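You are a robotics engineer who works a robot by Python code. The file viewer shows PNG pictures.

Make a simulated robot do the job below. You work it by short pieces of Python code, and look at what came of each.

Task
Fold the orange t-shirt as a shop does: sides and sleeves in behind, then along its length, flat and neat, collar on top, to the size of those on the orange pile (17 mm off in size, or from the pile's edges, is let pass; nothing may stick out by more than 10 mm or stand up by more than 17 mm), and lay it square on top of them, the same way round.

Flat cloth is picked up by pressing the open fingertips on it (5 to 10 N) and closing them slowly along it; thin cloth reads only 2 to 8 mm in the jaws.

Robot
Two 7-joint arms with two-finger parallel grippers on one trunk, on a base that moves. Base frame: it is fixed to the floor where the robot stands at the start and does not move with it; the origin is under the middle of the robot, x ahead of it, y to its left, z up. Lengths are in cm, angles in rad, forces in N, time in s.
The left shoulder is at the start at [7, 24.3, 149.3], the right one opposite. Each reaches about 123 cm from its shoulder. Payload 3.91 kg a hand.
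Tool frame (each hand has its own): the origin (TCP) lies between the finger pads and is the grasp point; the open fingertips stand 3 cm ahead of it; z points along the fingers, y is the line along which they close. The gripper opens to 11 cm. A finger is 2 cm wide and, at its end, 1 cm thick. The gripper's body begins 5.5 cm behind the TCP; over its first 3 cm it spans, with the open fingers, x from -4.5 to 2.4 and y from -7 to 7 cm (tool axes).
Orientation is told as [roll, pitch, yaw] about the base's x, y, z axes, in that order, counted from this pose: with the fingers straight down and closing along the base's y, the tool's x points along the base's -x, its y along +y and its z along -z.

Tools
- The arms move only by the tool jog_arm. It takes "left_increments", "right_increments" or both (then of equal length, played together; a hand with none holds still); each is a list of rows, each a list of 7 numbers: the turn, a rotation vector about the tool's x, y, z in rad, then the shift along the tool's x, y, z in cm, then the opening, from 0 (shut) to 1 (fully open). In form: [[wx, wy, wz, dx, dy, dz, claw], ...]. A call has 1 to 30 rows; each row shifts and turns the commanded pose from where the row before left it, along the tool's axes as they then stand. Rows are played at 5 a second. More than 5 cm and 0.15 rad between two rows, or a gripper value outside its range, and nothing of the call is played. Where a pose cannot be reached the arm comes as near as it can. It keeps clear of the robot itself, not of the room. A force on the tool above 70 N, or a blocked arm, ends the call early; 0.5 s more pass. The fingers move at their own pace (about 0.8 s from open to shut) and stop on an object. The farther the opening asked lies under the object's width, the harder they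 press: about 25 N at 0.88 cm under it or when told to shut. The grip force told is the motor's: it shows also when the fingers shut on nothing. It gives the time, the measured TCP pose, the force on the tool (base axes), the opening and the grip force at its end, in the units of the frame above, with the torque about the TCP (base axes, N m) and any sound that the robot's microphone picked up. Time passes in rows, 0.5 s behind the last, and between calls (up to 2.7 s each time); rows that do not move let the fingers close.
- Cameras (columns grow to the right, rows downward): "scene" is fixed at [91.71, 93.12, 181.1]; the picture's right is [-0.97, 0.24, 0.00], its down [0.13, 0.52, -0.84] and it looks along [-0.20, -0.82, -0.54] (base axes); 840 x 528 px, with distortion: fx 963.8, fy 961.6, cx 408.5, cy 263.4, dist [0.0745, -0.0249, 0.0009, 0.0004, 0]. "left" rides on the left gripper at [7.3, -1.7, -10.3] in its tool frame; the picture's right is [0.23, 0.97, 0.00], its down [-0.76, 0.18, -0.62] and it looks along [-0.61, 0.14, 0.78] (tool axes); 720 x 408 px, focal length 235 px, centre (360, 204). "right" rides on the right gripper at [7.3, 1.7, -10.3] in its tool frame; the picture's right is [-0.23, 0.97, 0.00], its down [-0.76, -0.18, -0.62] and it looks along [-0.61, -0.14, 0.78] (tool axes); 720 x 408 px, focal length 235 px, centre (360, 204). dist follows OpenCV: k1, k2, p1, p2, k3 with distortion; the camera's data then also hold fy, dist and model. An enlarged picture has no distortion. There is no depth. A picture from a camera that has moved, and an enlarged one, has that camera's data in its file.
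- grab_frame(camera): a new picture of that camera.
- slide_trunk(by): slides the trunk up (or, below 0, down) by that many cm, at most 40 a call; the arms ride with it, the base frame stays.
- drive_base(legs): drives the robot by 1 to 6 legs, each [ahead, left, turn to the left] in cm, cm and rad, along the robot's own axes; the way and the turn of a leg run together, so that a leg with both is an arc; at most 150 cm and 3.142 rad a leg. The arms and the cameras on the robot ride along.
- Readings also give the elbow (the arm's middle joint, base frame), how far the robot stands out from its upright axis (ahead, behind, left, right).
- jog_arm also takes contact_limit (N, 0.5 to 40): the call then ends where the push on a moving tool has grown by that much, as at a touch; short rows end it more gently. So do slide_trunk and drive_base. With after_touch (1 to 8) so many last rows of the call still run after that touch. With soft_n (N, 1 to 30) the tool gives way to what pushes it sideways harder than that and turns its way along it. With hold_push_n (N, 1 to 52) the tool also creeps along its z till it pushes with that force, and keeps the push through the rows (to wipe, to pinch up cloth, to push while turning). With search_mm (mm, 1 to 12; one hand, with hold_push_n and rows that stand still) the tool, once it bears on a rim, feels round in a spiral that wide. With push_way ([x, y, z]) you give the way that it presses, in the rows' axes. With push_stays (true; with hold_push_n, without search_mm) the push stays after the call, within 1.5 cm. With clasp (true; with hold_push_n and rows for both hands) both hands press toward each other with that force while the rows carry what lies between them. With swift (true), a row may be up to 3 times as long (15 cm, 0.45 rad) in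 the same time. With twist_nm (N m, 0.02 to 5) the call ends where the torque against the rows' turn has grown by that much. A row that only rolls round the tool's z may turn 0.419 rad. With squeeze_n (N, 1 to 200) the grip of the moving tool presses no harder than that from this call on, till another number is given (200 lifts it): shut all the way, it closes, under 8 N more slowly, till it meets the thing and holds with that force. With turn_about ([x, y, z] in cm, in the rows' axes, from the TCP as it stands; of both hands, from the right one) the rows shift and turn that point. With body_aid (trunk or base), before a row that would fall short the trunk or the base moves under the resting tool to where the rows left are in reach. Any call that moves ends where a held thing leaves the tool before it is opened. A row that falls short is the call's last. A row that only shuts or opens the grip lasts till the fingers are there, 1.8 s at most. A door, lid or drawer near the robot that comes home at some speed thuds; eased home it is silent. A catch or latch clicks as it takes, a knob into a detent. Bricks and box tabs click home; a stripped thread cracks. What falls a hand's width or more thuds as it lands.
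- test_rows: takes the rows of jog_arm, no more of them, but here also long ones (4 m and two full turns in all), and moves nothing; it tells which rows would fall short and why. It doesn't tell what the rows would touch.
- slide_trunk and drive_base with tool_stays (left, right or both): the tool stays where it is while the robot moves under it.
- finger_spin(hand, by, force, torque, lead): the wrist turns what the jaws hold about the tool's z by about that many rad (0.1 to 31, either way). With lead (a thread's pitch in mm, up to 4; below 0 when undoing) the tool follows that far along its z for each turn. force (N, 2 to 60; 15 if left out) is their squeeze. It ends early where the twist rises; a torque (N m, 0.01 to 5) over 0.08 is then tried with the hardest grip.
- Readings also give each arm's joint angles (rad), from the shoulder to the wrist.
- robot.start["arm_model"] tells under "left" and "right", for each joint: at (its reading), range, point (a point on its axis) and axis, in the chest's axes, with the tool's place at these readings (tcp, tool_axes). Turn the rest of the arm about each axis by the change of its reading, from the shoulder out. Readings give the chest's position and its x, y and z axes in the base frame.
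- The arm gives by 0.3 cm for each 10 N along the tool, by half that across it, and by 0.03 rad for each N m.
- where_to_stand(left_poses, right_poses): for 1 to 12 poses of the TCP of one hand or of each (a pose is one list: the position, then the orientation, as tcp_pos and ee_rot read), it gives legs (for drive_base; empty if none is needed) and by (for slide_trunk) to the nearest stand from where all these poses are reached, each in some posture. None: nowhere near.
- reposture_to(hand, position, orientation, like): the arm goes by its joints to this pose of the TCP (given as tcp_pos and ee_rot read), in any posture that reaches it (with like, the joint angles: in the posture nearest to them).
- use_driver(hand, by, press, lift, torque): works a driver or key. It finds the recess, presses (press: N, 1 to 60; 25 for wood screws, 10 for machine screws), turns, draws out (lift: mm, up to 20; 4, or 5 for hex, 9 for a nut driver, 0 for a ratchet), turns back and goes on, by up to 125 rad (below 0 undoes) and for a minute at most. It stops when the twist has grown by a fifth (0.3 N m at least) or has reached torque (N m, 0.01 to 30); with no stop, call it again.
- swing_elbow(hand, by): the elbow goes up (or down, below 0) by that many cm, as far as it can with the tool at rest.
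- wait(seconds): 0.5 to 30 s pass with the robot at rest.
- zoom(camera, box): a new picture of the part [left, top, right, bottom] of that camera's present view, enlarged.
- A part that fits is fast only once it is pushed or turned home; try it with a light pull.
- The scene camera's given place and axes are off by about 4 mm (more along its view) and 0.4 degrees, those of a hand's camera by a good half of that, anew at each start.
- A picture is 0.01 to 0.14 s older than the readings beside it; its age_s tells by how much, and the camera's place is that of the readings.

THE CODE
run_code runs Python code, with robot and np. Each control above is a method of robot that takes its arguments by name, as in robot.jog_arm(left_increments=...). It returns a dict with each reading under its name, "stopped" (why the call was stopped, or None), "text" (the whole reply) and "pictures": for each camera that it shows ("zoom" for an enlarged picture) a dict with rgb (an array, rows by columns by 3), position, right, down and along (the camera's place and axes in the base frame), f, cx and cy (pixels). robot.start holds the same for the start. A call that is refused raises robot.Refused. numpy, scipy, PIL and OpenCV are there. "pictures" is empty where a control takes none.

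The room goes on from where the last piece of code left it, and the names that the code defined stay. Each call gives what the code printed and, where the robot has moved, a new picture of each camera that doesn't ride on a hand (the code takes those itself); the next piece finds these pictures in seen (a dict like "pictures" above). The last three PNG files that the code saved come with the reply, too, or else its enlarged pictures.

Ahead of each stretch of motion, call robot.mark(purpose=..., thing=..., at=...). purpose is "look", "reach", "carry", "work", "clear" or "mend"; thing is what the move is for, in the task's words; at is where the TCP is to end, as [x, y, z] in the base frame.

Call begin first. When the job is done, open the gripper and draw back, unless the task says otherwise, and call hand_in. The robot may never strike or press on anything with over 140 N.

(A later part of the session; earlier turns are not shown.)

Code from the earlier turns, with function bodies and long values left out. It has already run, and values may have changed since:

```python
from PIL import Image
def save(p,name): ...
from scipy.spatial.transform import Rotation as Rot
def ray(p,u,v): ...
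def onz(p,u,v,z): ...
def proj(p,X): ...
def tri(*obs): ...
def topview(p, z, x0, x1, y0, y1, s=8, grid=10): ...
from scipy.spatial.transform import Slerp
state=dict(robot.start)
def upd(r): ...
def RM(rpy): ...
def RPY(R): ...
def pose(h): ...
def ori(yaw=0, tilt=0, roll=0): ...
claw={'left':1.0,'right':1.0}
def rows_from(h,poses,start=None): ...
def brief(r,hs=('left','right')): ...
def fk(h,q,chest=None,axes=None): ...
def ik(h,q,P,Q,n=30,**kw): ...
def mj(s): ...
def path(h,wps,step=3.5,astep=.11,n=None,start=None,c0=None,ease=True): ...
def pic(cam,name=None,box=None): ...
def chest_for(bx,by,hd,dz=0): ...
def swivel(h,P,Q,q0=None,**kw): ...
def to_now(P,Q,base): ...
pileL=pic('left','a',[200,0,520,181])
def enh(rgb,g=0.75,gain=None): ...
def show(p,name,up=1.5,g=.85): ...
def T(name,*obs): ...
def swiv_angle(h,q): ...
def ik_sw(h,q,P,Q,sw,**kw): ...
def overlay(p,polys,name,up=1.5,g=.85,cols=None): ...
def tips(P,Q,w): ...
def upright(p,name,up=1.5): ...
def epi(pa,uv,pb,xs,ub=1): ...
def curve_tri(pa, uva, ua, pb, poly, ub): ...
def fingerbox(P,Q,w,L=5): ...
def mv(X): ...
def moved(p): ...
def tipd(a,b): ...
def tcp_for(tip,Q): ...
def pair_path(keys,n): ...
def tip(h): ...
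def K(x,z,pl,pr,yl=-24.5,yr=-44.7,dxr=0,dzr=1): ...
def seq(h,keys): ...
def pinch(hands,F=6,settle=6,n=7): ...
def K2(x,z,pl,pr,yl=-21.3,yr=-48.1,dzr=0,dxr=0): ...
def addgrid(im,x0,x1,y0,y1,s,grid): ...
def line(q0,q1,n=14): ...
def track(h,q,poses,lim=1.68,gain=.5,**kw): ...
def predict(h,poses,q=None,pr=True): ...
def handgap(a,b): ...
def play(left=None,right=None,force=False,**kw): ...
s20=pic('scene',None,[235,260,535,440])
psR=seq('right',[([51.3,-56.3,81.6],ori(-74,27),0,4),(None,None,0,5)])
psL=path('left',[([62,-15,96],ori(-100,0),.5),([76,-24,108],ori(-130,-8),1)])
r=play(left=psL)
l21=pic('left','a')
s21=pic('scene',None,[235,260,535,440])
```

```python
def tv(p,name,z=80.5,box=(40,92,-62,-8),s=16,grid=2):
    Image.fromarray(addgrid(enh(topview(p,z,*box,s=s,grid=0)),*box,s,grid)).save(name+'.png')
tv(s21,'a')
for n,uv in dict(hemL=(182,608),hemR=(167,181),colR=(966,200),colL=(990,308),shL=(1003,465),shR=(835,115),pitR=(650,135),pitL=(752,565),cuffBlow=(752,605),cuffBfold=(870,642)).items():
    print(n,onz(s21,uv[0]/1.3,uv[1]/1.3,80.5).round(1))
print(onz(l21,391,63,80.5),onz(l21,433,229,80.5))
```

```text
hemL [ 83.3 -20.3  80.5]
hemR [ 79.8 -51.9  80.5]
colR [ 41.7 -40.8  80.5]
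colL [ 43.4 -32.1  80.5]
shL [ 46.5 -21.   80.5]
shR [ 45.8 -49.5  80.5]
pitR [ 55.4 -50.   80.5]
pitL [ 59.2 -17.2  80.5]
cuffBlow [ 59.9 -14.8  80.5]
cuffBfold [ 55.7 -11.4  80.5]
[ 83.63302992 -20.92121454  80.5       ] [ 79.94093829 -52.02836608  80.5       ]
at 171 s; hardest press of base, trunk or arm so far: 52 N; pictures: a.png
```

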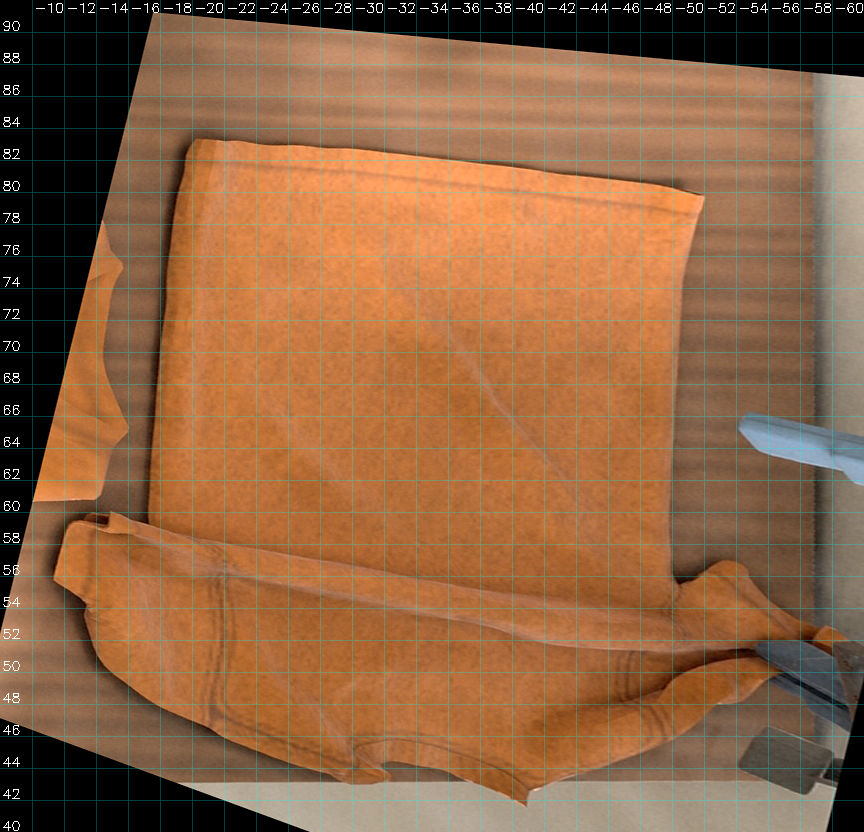

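```python
robot.mark(purpose='mend',thing='smooth the ridge out of the orange t-shirt',at=[79,-37.5,84])
psR=seq('right',[([51,-56.3,81.1],None,0,1),(None,None,.22,2),([50.5,-54.3,85.5],None,.3,3),([48,-42,87],ori(-20,10),.9,8),([47.3,-36.5,83.5],ori(0,3),1,4),([47.3,-36.5,81.3],ori(0,3),1,2)])
psL=seq('left',[([78.8,-36,88],ori(-180,0),1,14),([78.8,-37.5,83.5],ori(-186,0),1,4),([78.8,-37.5,81.3],ori(-186,0),1,2)])
r=play(left=psL,right=psR)
l22=pic('left','a');r22=pic('right','b')
```

```text
left OK elbow ymin 4 xmax 86 zmin 131 end [ 80.   4. 131.] wrist ymin -38 hand ymin -44.7 body zmin 89.8 q6 -1.26 q [ 1.27  0.17 -2.05  1.23  1.43 -0.98 -1.56]
right OK elbow ymin -24 xmax 10 zmin 95 end [ -2. -24.  96.] wrist ymin -47 hand ymin -58.4 body zmin 86.4 q6 -1.78 q [-0.2   0.19 -0.2   2.02  0.16 -1.73 -0.24]
t 175.8 stopped: None
  left p [78.8, -37.45, 84.24] rot [-0.007, 0.002, 3.037] F [-0.6, -0.1, 0.3] w 10.97 gf 0.0 elb [79.9, 4.3, 131.9] q [1.276, 0.188, -2.049, 1.267, 1.41, -0.99, -1.539]
  right p [47.13, -36.51, 84.3] rot [0.004, -0.049, 0.0] F [0.1, -0.3, 0.6] w 10.99 gf 0.0 elb [-2.4, -23.8, 96.2] q [-0.206, 0.183, -0.201, 2.037, 0.15, -1.742, -0.239]
  base [13.9, 5.18, -0.508] chest [15.04, 4.54, 149.08] out [86.0, 27.0, 41.0, 41.0]
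at 176 s; hardest press of base, trunk or arm so far: 52 N; pictures: scene, a.png, b.png
```

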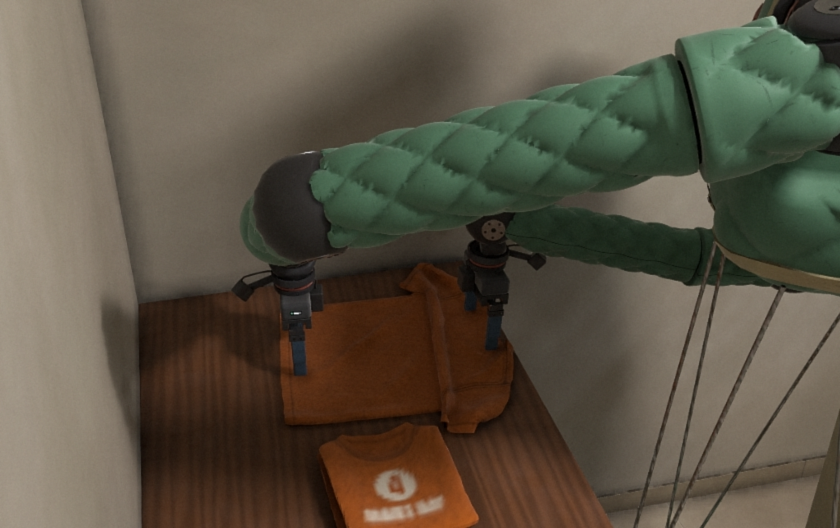

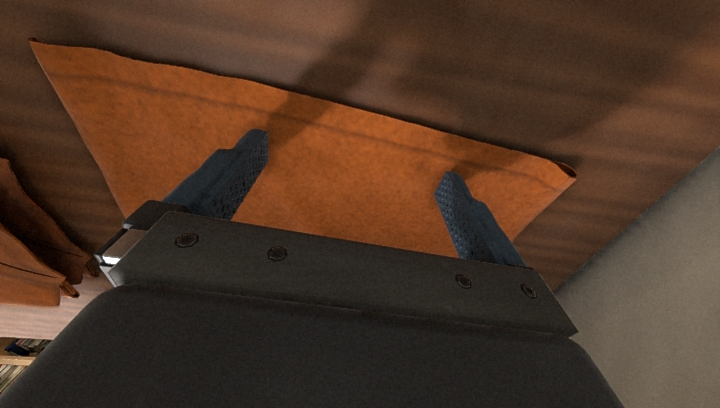

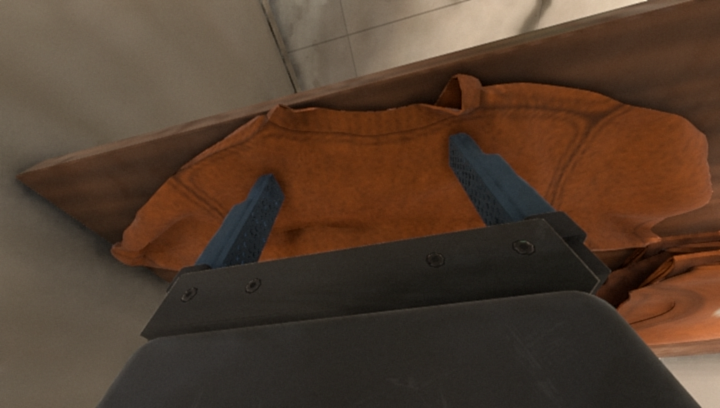

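```python
t=tip('left')
psL=seq('left',[(None,None,None,6),(t+[5.2,1.0,0],ori(-180,0),None,10),(None,None,None,2)])
psR=seq('right',[(None,None,None,18)])
r=play(left=psL,right=psR,hold_push_n=4)
print(tip('left'),tip('right'))
s22=pic('scene',None,[235,260,535,440]);show(s22,'c',1.3)
```

```text
left OK elbow ymin 4 xmax 80 zmin 131 end [ 80.   5. 131.] wrist ymin -38 hand ymin -44.7 body zmin 89.7 q6 -0.99 q [ 1.26  0.2  -2.02  1.15  1.47 -0.99 -1.58]
right OK elbow ymin -24 xmax -2 zmin 96 end [ -2. -24.  96.] wrist ymin -37 hand ymin -43.6 body zmin 89.6 q6 -1.74 q [-0.2   0.18 -0.2   2.02  0.16 -1.74 -0.24]
t 179.9 stopped: None
  left p [83.98, -36.42, 83.28] rot [0.002, -0.002, 3.142] F [-2.6, -1.1, 2.9] w 10.97 gf 0.1 elb [79.91, 5.6, 130.6] q [1.248, 0.209, -2.009, 1.168, 1.442, -0.986, -1.566]
  right p [47.22, -36.5, 83.28] rot [0.0, -0.049, 0.0] F [0.2, -0.6, 3.7] w 10.99 gf 0.1 elb [-2.4, -23.8, 96.2] q [-0.206, 0.183, -0.204, 2.016, 0.147, -1.721, -0.239]
  base [13.9, 5.18, -0.508] chest [14.98, 4.6, 149.08] out [89.0, 27.0, 42.0, 41.0]
[ 83.97400246 -36.42600244  80.280012  ] [ 47.36694118 -36.5         80.28360078]
at 180 s; hardest press of base, trunk or arm so far: 52 N; pictures: scene, c.png
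```

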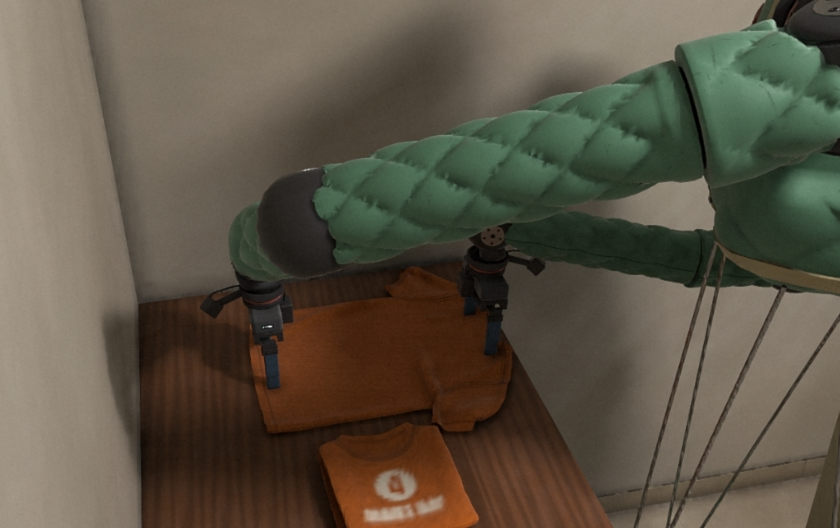

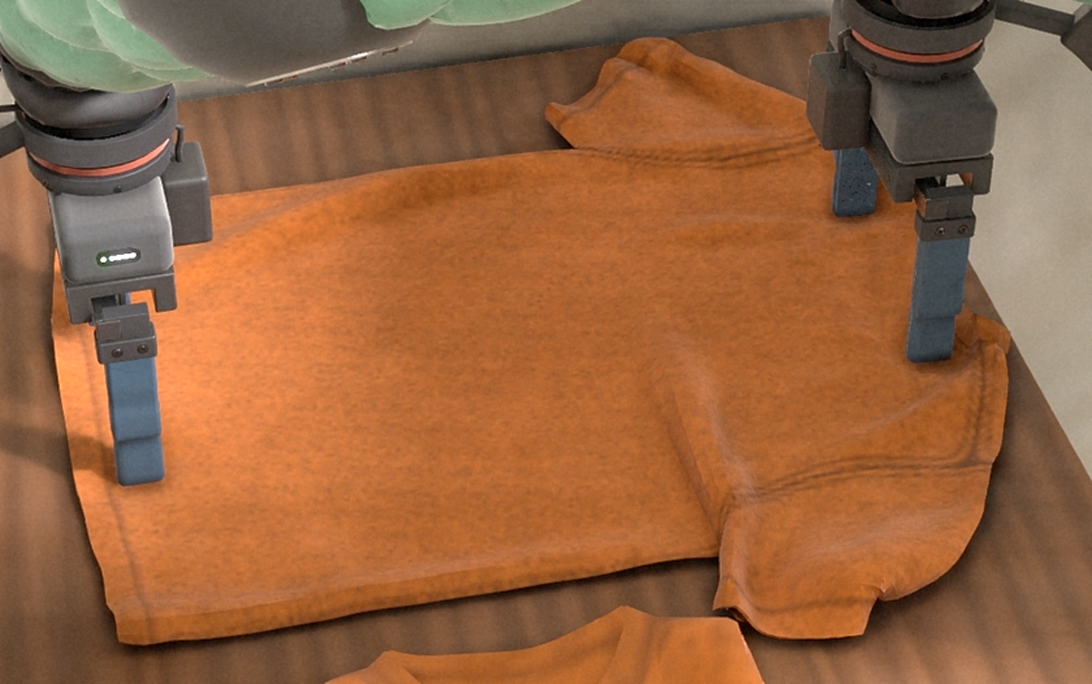

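```python
t=tip('right');c=np.array([47.3,-47,t[2]]);Rz=Rot.from_euler('z',6.5,degrees=True).as_matrix()
psR=seq('right',[(c+Rz@(t-c)+[0.3,0.3,0],Rz@pose('right')[1],None,8),(None,None,None,2)])
tl=tip('left');psL=seq('left',[(tl+[.5,-.4,0],ori(-181,0),None,8),(None,None,None,2)])
r=play(left=psL,right=psR,hold_push_n=4)
s22=pic('scene',None,[235,260,535,440]);show(s22,'c',1.3);tv(s22,'a')
```

```text
left OK elbow ymin 5 xmax 79 zmin 130 end [ 79.   5. 130.] wrist ymin -37 hand ymin -43.9 body zmin 88.8 q6 -0.99 q [ 1.23  0.18 -2.    1.11  1.46 -0.99 -1.62]
right OK elbow ymin -25 xmax -2 zmin 96 end [ -3. -25.  97.] wrist ymin -36 hand ymin -43.6 body zmin 88.7 q6 -1.72 q [-0.2   0.22 -0.22  2.01  0.19 -1.71 -0.32]
t 182.4 stopped: None
  left p [84.43, -36.8, 83.26] rot [0.0, 0.0, 3.122] F [-3.0, 1.5, 5.6] w 10.97 gf 0.0 elb [79.7, 5.2, 130.4] q [1.244, 0.202, -2.004, 1.147, 1.445, -0.991, -1.597]
  right p [46.34, -36.29, 83.3] rot [0.002, -0.054, 0.112] F [2.3, -0.1, 2.9] w 10.99 gf 0.1 elb [-3.8, -25.4, 96.7] q [-0.216, 0.223, -0.225, 2.032, 0.183, -1.707, -0.312]
  base [13.9, 5.18, -0.508] chest [14.97, 4.6, 149.08] out [90.0, 27.0, 42.0, 43.0]
at 182 s; hardest press of base, trunk or arm so far: 52 N; pictures: scene, c.png, a.png
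```

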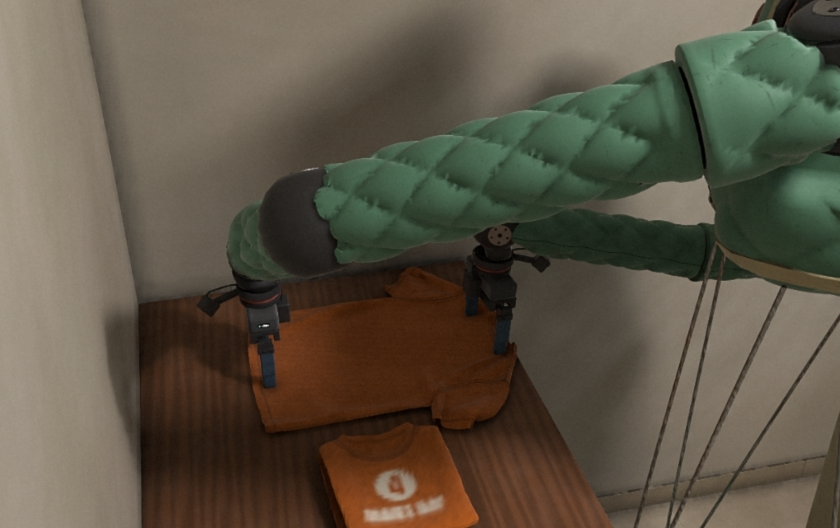

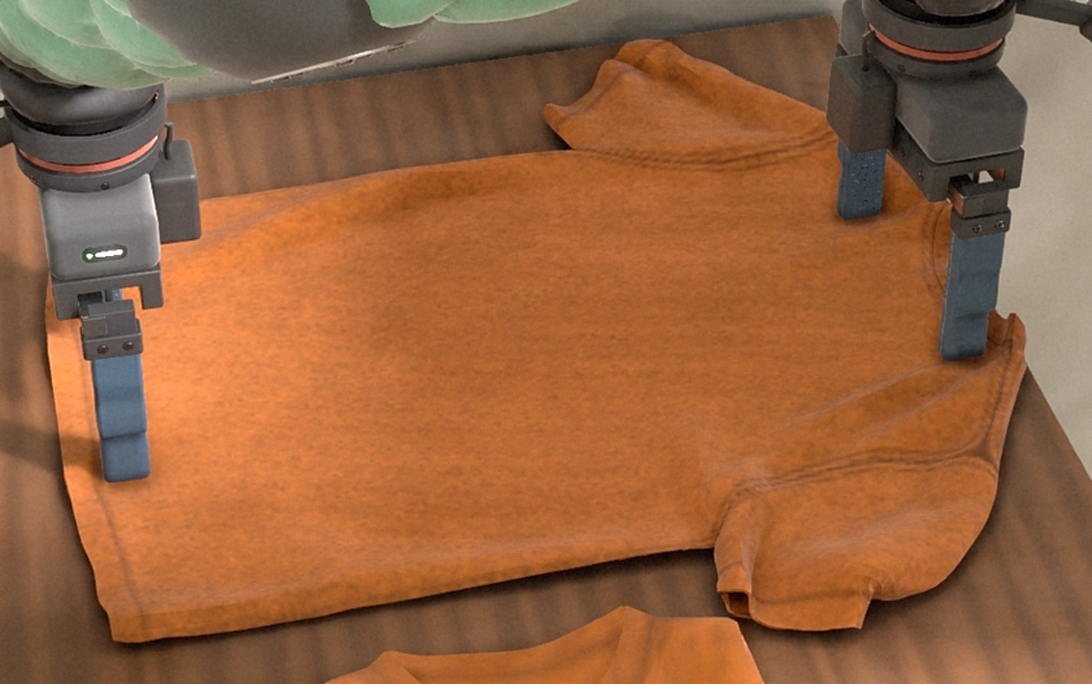

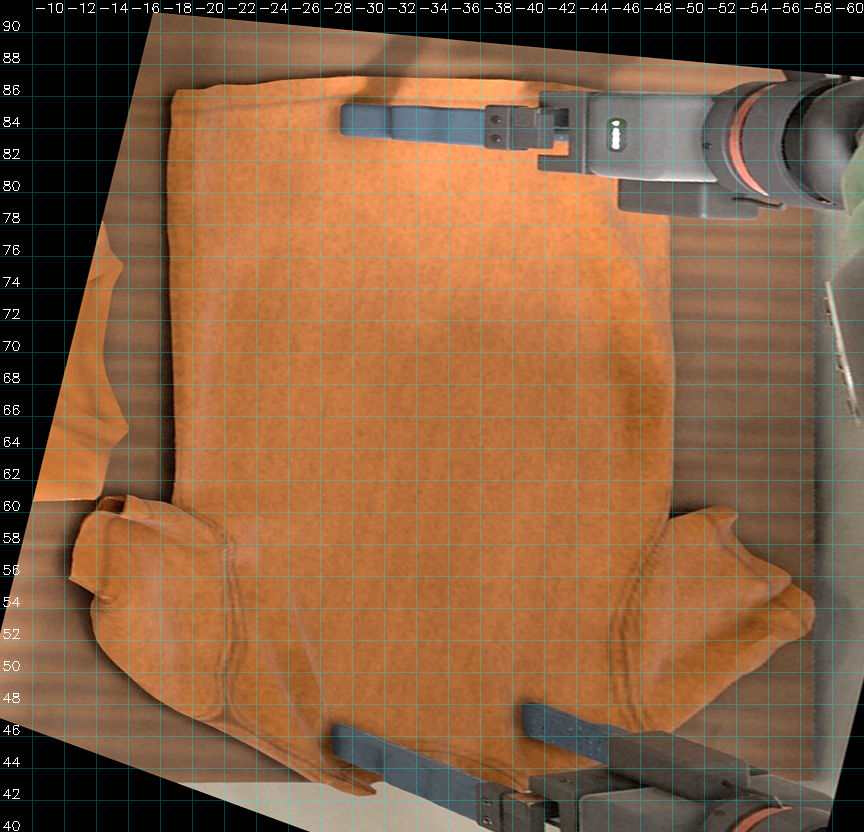

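```python
def finger_outline(h,side):
    p,Q=pose(h);w=state[h+'_grip_width']
    return [p+Q@np.array([x,side*(w/2+y),3]) for x,y in((-1,0),(1,0),(1,1),(-1,1))]
za=pic('scene',None,[245,365,295,400]);zb=pic('scene',None,[455,295,525,365])
overlay(za,[finger_outline('left',-1),finger_outline('left',1)],'a',up=1.2);overlay(zb,[finger_outline('right',-1),finger_outline('right',1)],'b',up=1.6)
print(za['f'],zb['f'])
Image.fromarray(addgrid(enh(topview(pileL,82.9,56,84,-18,14,s=30,grid=0)),56,84,-18,14,30,2)).save('c.png')
```

```text
14459.9 7229.9
at 182 s; hardest press of base, trunk or arm so far: 52 N; pictures: a.png, b.png, c.png
```

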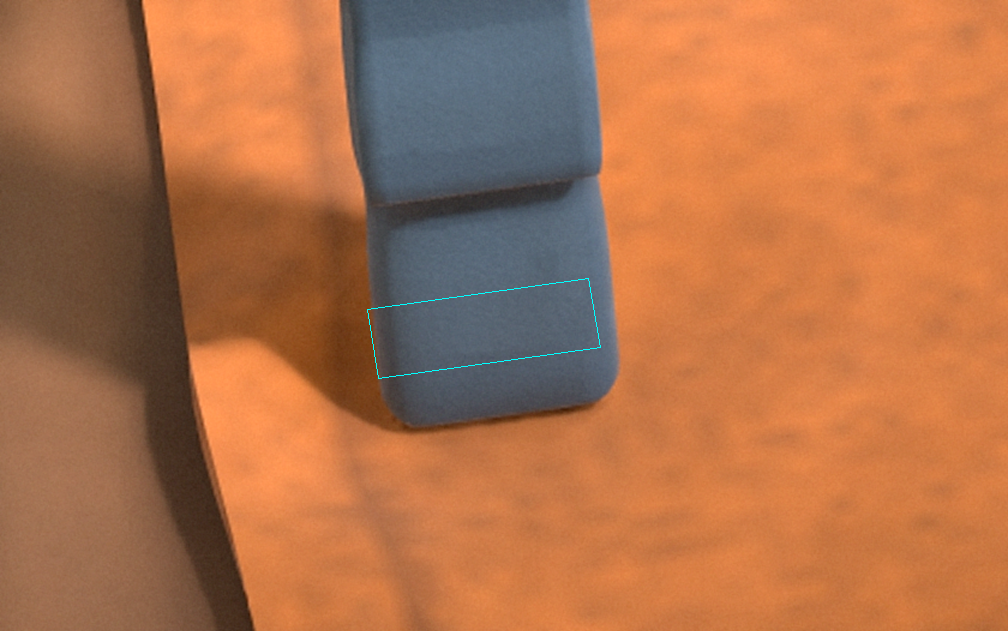

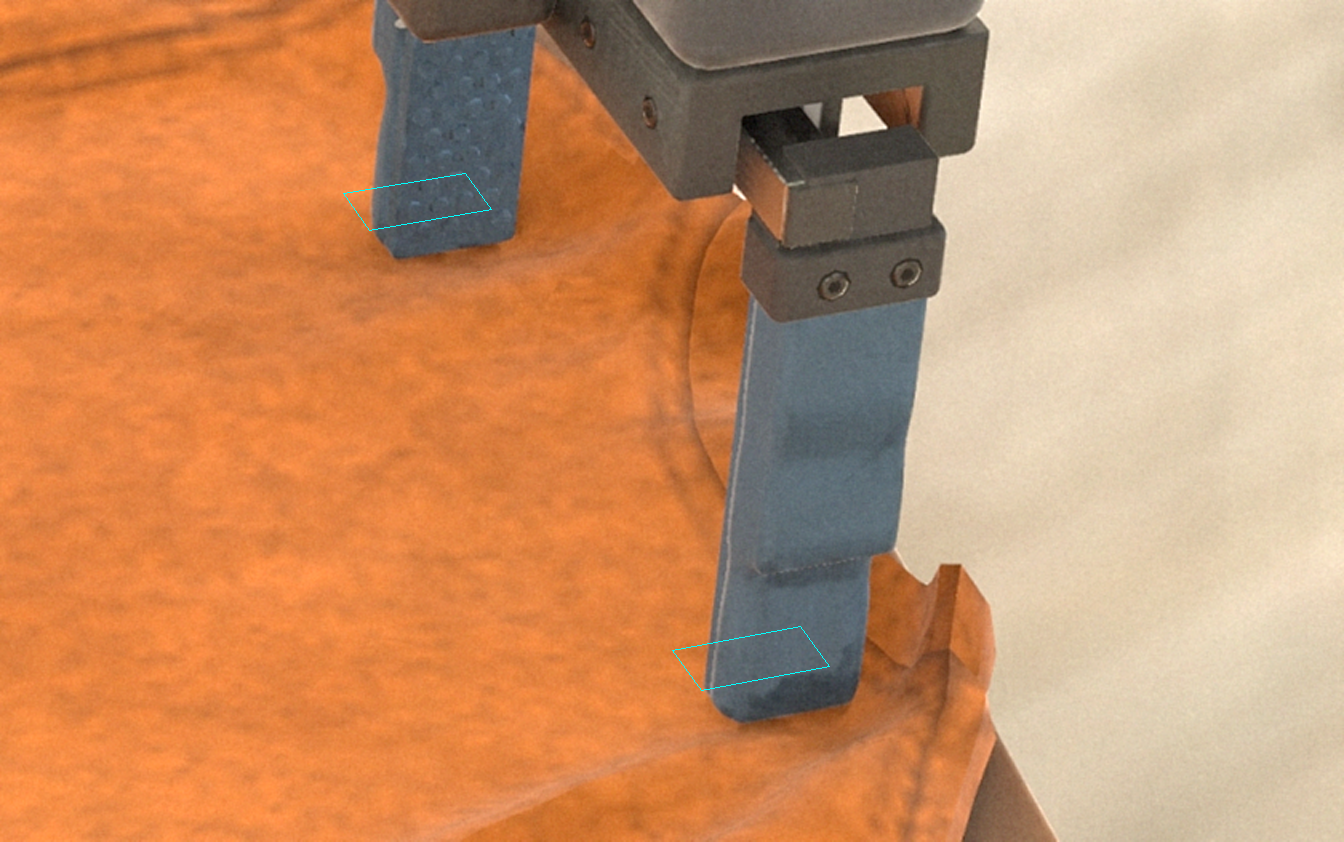

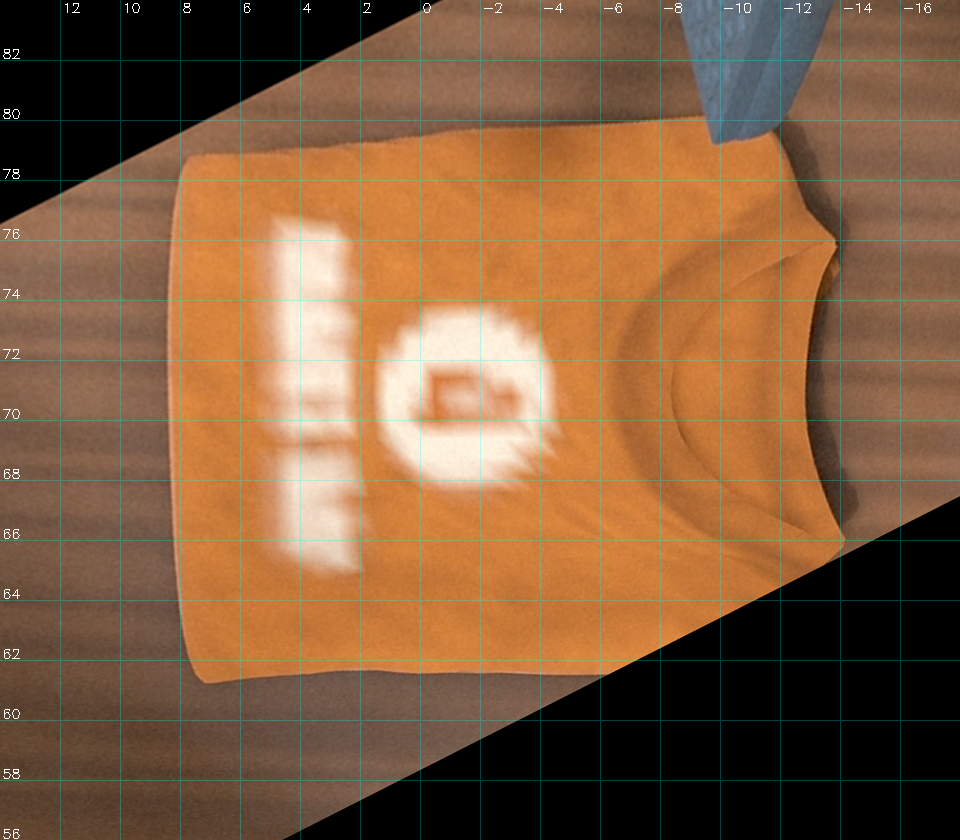

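```python
def pic(cam,name=None,box=None):
    p=robot.grab_frame(camera=cam)['pictures'][cam] if box is None else robot.zoom(camera=cam,box=[int(b) for b in box])['pictures']['zoom']
    p=dict(p)
    if cam=='scene': p['cx']+=.0015*p['f'];p['cy']+=.0028*p['f']
    if name: save(p,name+'.png')
    return p
robot.mark(purpose='reach',thing='right side and sleeve of the orange t-shirt',at=[51,-54,88])
QR=ori(-66,27)
psR=seq('right',[(tip('right')+[0,0,3.5],None,None,2),([49.5,-46,87],ori(-40,16),.6,7),([51.3,-55,85],QR,.42,6)])
psL=seq('left',[(tip('left')+[0,0,3.5],None,None,2),([83.5,-46,86],ori(-180,0,0),.5,7),([83.5,-49.8,83],ori(-180,0,-2),.33,6)])
r=play(left=psL,right=psR)
l23=pic('left',None,[180,40,540,244]);show(l23,'a');r23=pic('right',None,[180,20,540,224]);show(r23,'b');s23=pic('scene',None,[235,260,535,440]);show(s23,'c',1.3)
print(pose('left')[1].round(2))
```

```text
left OK elbow ymin -8 xmax 80 zmin 128 end [ 71.  -8. 128.] wrist ymin -51 hand ymin -57.3 body zmin 90.5 q6 -1.12 q [ 1.2  -0.09 -1.94  0.71  1.56 -1.12 -1.76]
right OK elbow ymin -26 xmax 8 zmin 95 end [  8. -16.  95.] wrist ymin -46 hand ymin -58.0 body zmin 90.3 q6 -1.78 q [-0.1  -0.07  0.14  1.95 -0.27 -1.42  0.47]
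t 186.0 stopped: None
  left p [83.58, -49.95, 85.86] rot [-0.031, -0.005, 3.14] F [-0.6, -0.1, 0.3] w 3.58 gf 0.1 elb [72.4, -7.0, 129.1] q [1.213, -0.059, -1.932, 0.775, 1.539, -1.108, -1.728]
  right p [50.78, -53.74, 87.48] rot [0.0, -0.468, -1.15] F [0.2, 0.4, -0.1] w 4.63 gf 0.1 elb [7.6, -15.5, 95.2] q [-0.117, -0.065, 0.131, 1.967, -0.267, -1.419, 0.48]
  base [13.9, 5.18, -0.508] chest [15.11, 4.42, 149.15] out [96.0, 27.0, 31.0, 38.0]
[[ 1.   -0.   -0.  ]
 [-0.   -1.    0.03]
 [-0.   -0.03 -1.  ]]
at 186 s; hardest press of base, trunk or arm so far: 52 N; pictures: scene, a.png, b.png, c.png
```

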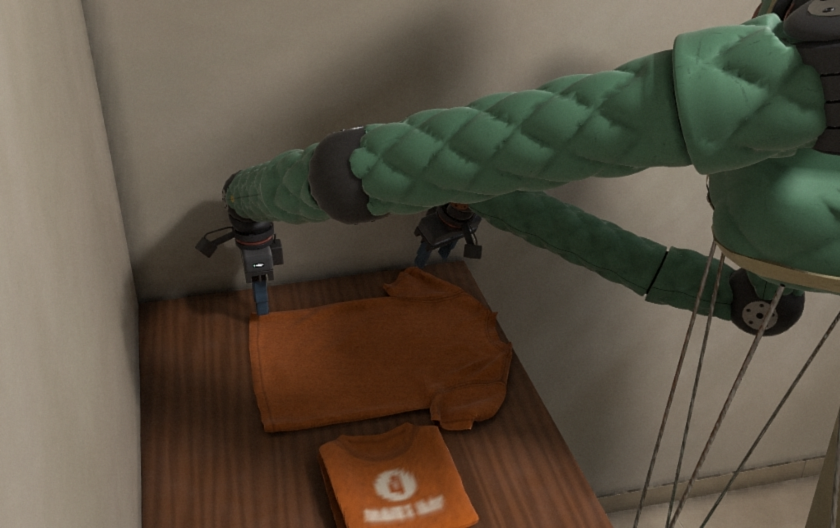

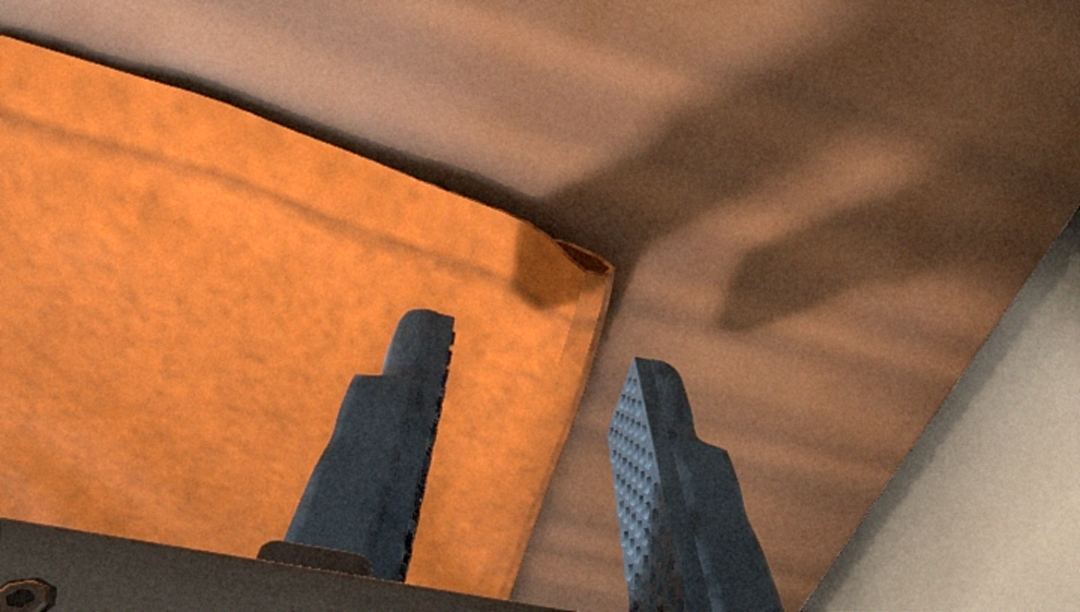

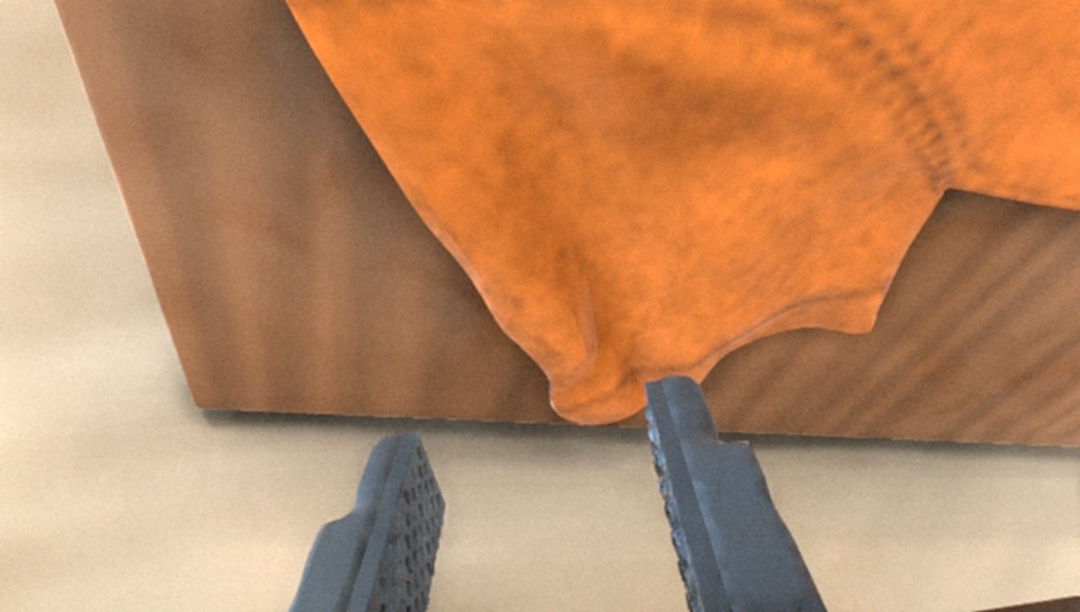

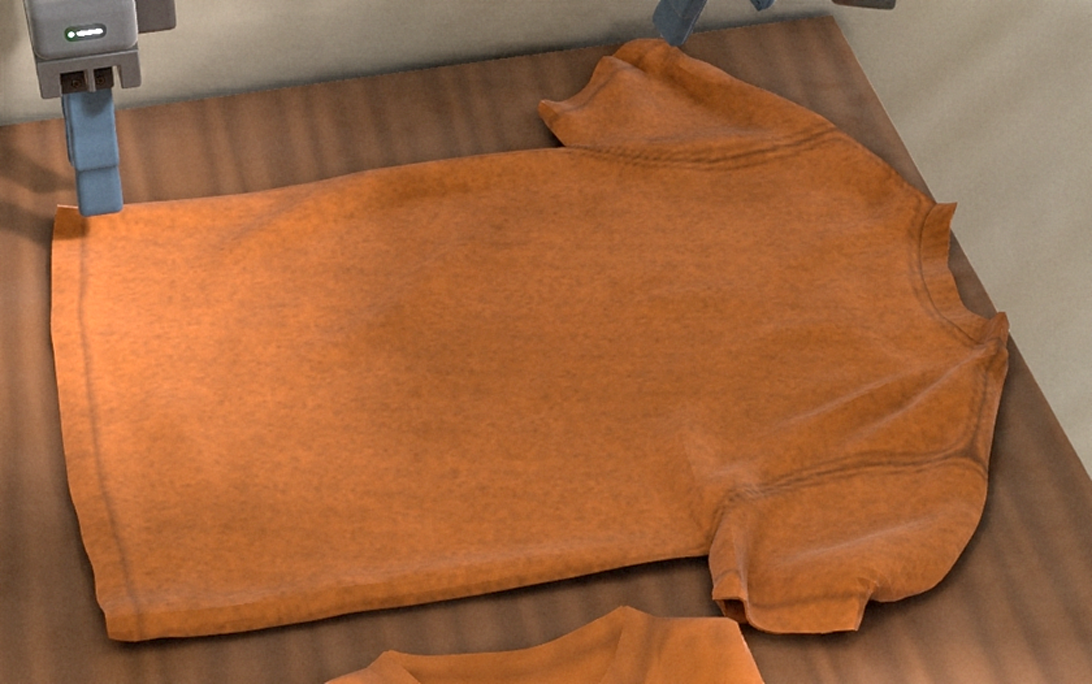

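```python
tv(s23,'c')
T('hemR',(l23,612/1.5,266/1.5),(s23,57/1.3,206/1.3))
T('pitR',(r23,946/1.5,189/1.5),(s23,565/1.3,147/1.3));T('cuffRlow',(r23,872/1.5,333/1.5),(s23,541/1.3,103/1.3));T('cuffRtop',(r23,590/1.5,425/1.5),(s23,650/1.3,40/1.3))
for uv in [(560,480),(515,590),(600,330)]: print('side',onz(l23,uv[0]/1.5,uv[1]/1.5,80.5).round(1))
for uv in [(290,5),(410,200),(500,325),(550,385)]: print('top edge',onz(r23,uv[0]/1.5,uv[1]/1.5,80.8).round(1))
print('table edge',onz(r23,400/1.5,415/1.5,80.05),onz(r23,198/1.5,405/1.5,80.05))
for n,uv in dict(hemL=(110,637),hemR=(57,206),colR=(957,203),colL=(1005,313),shL=(985,465),shR=(838,128),pitR=(565,147),pitL=(708,552)).items():
    print(n,onz(s23,uv[0]/1.3,uv[1]/1.3,80.4).round(1))
QR=ori(-62,28);tR=np.array([51.6,-55.3,80.4]);QL=ori(-180,0,2);tL=np.array([83.3,-49.9,80.3])
overlay(r23,tips(tcp_for(tR,QR),QR,4.2),'b');overlay(l23,tips(tcp_for(tL,QL),QL,3.6),'a')
```

```text
hemR [ 85.7 -50.8  81.2] [0.13 0.13]
pitR [ 60.  -50.9  80.6] [0.06 0.06]
cuffRlow [ 60.5 -54.4  81.2] [0.18 0.18]
cuffRtop [ 53.8 -58.   81.9] [0.19 0.19]
side [ 79.4 -51.3  80.5]
side [ 74.8 -50.9  80.5]
side [ 84.  -51.1  80.5]
top edge [ 46.7 -49.5  80.8]
top edge [ 48.7 -52.6  80.8]
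top edge [ 51.  -55.8  80.8]
top edge [ 52.8 -58.   80.8]
table edge [ 48.79461479 -60.69867391  80.05      ] [ 43.15533843 -60.65673039  80.05      ]
hemL [ 86.6 -20.   80.4]
hemR [ 85.5 -52.1  80.4]
colR [ 42.1 -41.6  80.4]
colL [ 42.7 -32.5  80.4]
shL [ 47.3 -22.   80.4]
shR [ 45.9 -49.4  80.4]
pitR [ 59.9 -51.1  80.4]
pitL [ 60.8 -19.3  80.4]
at 186 s; hardest press of base, trunk or arm so far: 52 N; pictures: c.png, b.png, a.png
```

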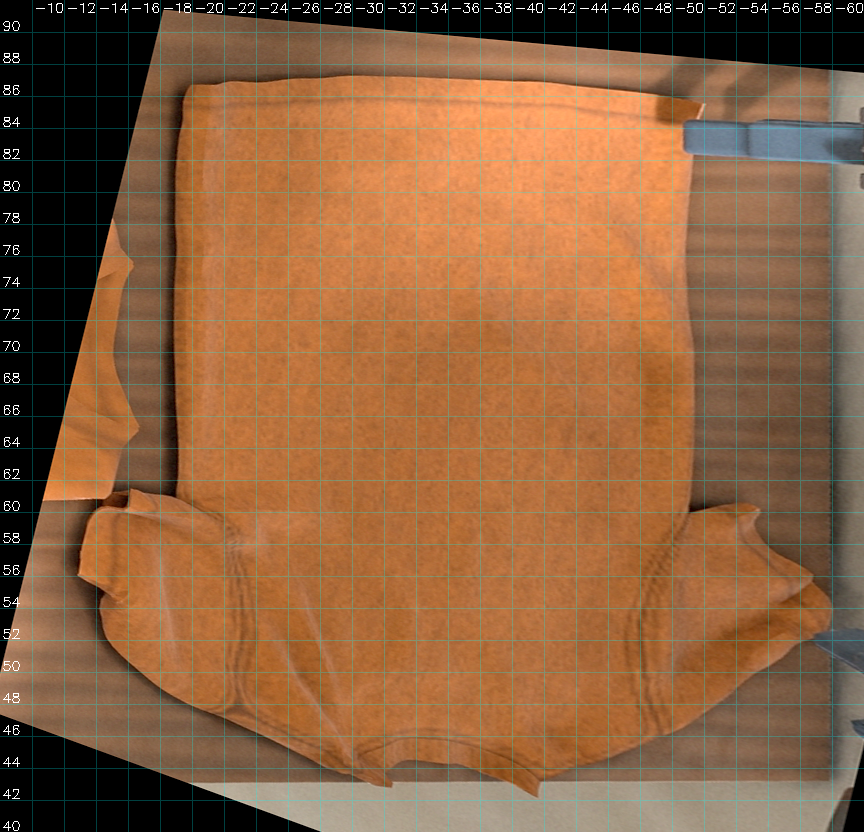

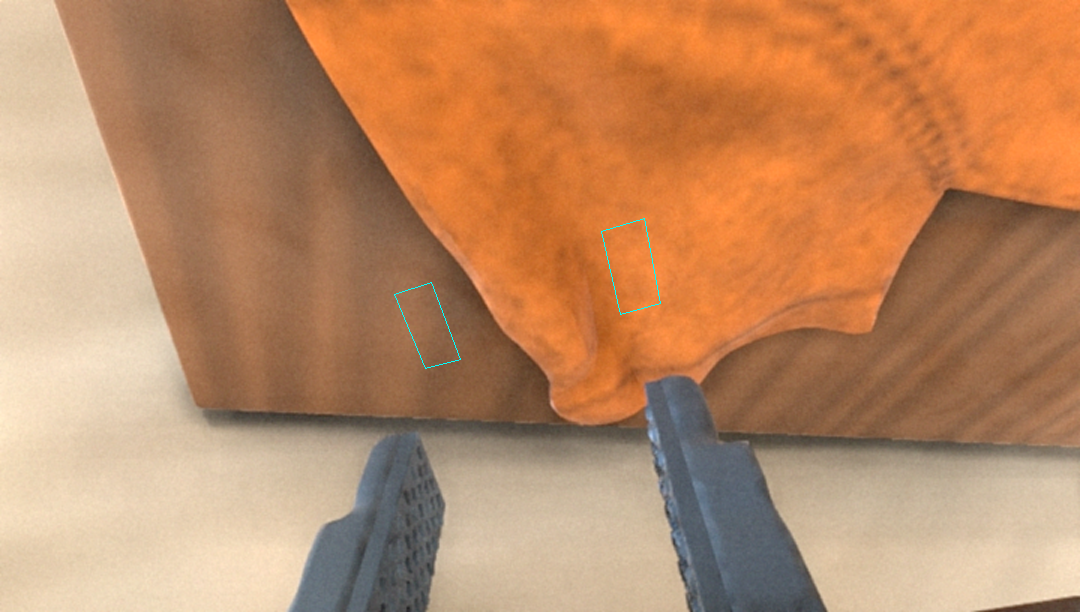

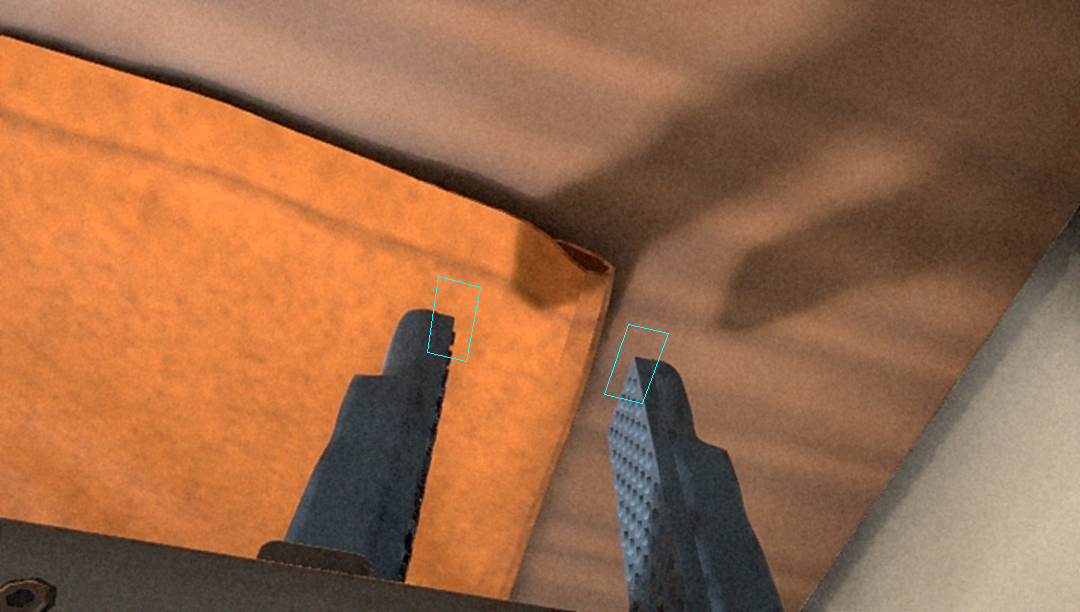

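```python
def pinch(hands,F=5,settle=5,n=7,keep=None):
    """keep[h]=+1/-1: the finger on that side of the tool's y stays where it is"""
    a={}
    for h in hands:
        c=claw[h];k=0 if keep is None else keep.get(h,0);dy=k*(c*11-.5)/2/n
        a[h+'_increments']=[[0,0,0,0,0,0,c]]*settle+[[0,0,0,0,float(dy),0,float(x)] for x in np.linspace(c,0,n+1)[1:]]+[[0,0,0,0,0,0,0]]*4
    r=upd(robot.jog_arm(**a,hold_push_n=F))
    for h in hands: claw[h]=0
    brief(r,hands);print([tip(h).round(2) for h in hands]);return r
QR=ori(-62,28);QL=ori(-180,0,-2)
psR=seq('right',[(np.array([51.35,-55.35,80.65])-.9*QR[:,2],QR,.38,5)]);psL=seq('left',[([83.3,-50.55,81.1],QL,.33,5)])
r=play(left=psL,right=psR)
if r:
    robot.mark(purpose='work',thing='fold the right side and sleeve in',at=[51.5,-33,85])
    r=pinch(['left','right'],keep={'left':-1,'right':.6})
    l24=pic('left',None,[180,40,540,244]);show(l24,'a');r24=pic('right',None,[180,20,540,224]);show(r24,'b')
```

```text
left OK elbow ymin -10 xmax 71 zmin 127 end [ 69. -10. 127.] wrist ymin -51 hand ymin -58.0 body zmin 89.4 q6 -1.11 q [ 1.16 -0.13 -1.93  0.62  1.55 -1.11 -1.8 ]
right OK elbow ymin -16 xmax 8 zmin 95 end [  6. -16.  95.] wrist ymin -46 hand ymin -58.2 body zmin 86.5 q6 -1.40 q [-0.13 -0.04  0.12  1.9  -0.23 -1.32  0.45]
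t 187.5 stopped: None
  left p [83.3, -50.72, 84.04] rot [-0.038, 0.003, 3.138] F [-0.5, 0.0, -0.2] w 3.58 gf 0.1 elb [70.4, -8.6, 127.6] q [1.18, -0.103, -1.929, 0.689, 1.531, -1.107, -1.761]
  right p [50.46, -53.72, 84.04] rot [0.0, -0.485, -1.086] F [0.2, -0.1, 0.5] w 4.32 gf 0.1 elb [5.7, -15.8, 95.2] q [-0.145, -0.042, 0.122, 1.918, -0.234, -1.321, 0.454]
  base [13.9, 5.18, -0.508] chest [15.06, 4.38, 149.15] out [96.0, 27.0, 32.0, 38.0]
t 190.8 stopped: None
  left p [83.36, -49.12, 83.23] rot [-0.033, 0.0, 3.14] F [-0.7, -0.3, 4.8] w 0.26 gf 25.1 elb [71.4, -7.0, 127.2] q [1.173, -0.068, -1.923, 0.737, 1.511, -1.093, -1.744]
  right p [51.7, -53.66, 83.34] rot [0.0, -0.489, -1.084] F [-0.6, -0.4, 5.3] w 0.26 gf 22.5 elb [6.7, -16.0, 95.2] q [-0.127, -0.047, 0.115, 1.885, -0.248, -1.306, 0.461]
  base [13.9, 5.18, -0.508] chest [14.97, 4.5, 149.16] out [95.0, 27.0, 31.0, 38.0]
[array([ 83.36, -49.02,  80.23]), array([ 52.36, -54.91,  80.69])]
at 191 s; hardest press of base, trunk or arm so far: 52 N; pictures: scene, a.png, b.png
```

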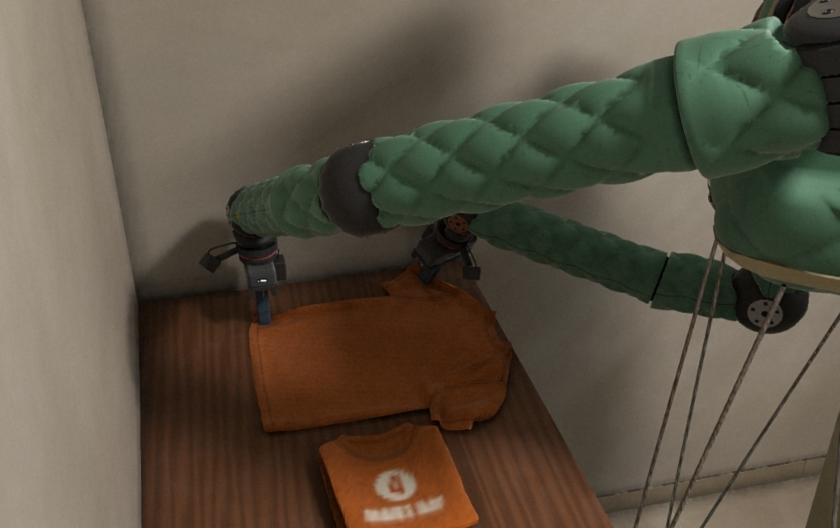

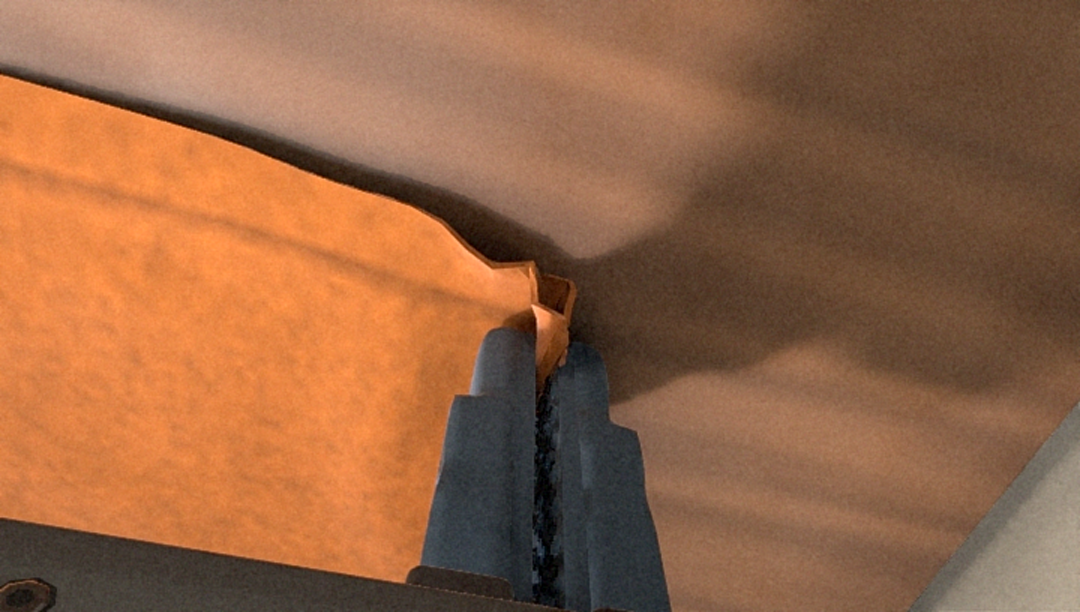

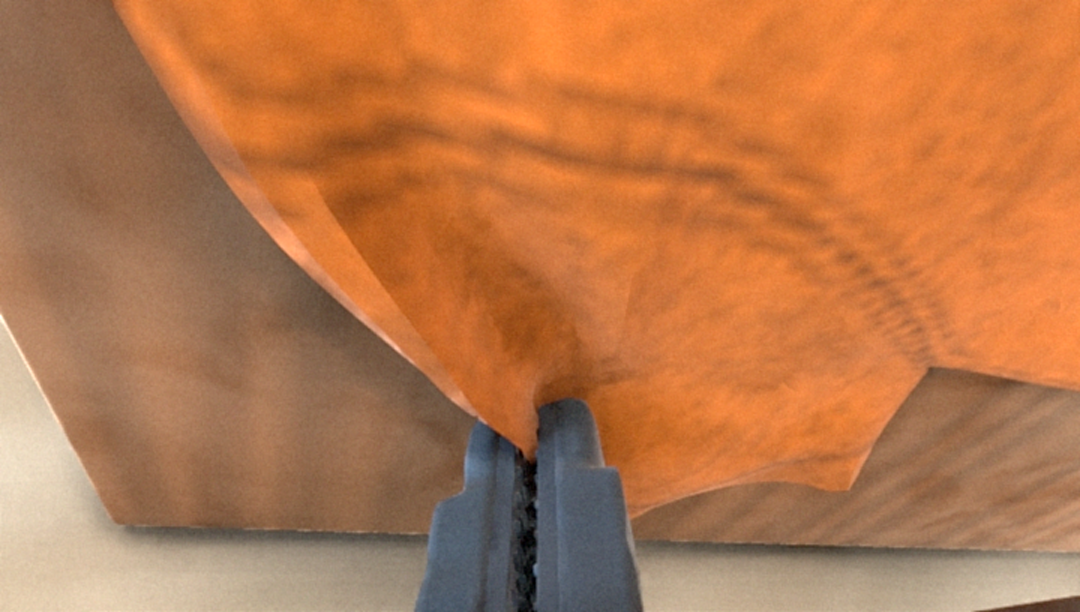

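```python
def arc(h,yf,R,x0,x1,Qkeys,a0,a1,n,sgn,hs=.88,z0=80.5,zend=.5):
    """tip swings about the line y=yf; sgn=+1: from -y to +y. Qkeys: list of (deg,Q)"""
    sl=Slerp([k[0] for k in Qkeys],Rot.from_matrix(np.array([k[1] for k in Qkeys])));out=[]
    u=np.arange(1,n+1)/n;u=.6*u+.4*mj(u)
    for a in a0+(a1-a0)*u:
        t=[x0+(x1-x0)*a/180,yf-sgn*R*np.cos(np.radians(a)),z0+hs*R*np.sin(np.radians(a))+zend*a/180]
        Q=sl(a).as_matrix();out.append((tcp_for(t,Q),Q,0))
    return out
KL=[(0,ori(-180,0,-2)),(80,ori(-180,0,2)),(180,ori(-180,0,38))]
KR=[(0,ori(-62,28)),(50,ori(-38,22)),(100,ori(0,10,-5)),(180,ori(45,5,-25))]
psL=arc('left',-44.4,4.55,83.4,83.6,KL,0,150,22,1);psR=arc('right',-44.4,10.4,52.3,52.3,KR,0,150,22,1,z0=80.7)
r=play(left=psL,right=psR)
l25=pic('left','a');r25=pic('right','b');s25=pic('scene',None,[235,260,535,440]);show(s25,'c',1.3)
```

```text
left OK elbow ymin -8 xmax 81 zmin 127 end [ 81.  13. 128.] wrist ymin -50 hand ymin -56.4 body zmin 87.3 q6 -1.10 q [ 1.17  0.34 -1.88  1.29  1.28 -0.59 -1.54]
right OK elbow ymin -33 xmax 7 zmin 95 end [ -3. -33.  98.] wrist ymin -47 hand ymin -58.7 body zmin 86.6 q6 -1.76 q [-0.13  0.36 -0.44  2.1   0.05 -1.54 -0.43]
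t 196.5 stopped: None
  left p [83.46, -39.12, 85.46] rot [0.473, 0.005, -3.138] F [-1.1, -0.4, 0.6] w 0.26 gf 25.7 elb [81.1, 13.2, 128.3] q [1.18, 0.349, -1.888, 1.323, 1.229, -0.586, -1.487]
  right p [51.45, -34.73, 88.21] rot [-0.312, -0.15, 0.497] F [0.4, 0.5, 0.3] w 0.29 gf 22.3 elb [-3.7, -33.2, 98.1] q [-0.143, 0.368, -0.45, 2.117, 0.04, -1.539, -0.421]
  base [13.9, 5.18, -0.508] chest [15.07, 4.59, 149.06] out [88.0, 27.0, 49.0, 51.0]
at 197 s; hardest press of base, trunk or arm so far: 52 N; pictures: scene, a.png, b.png, c.png
```

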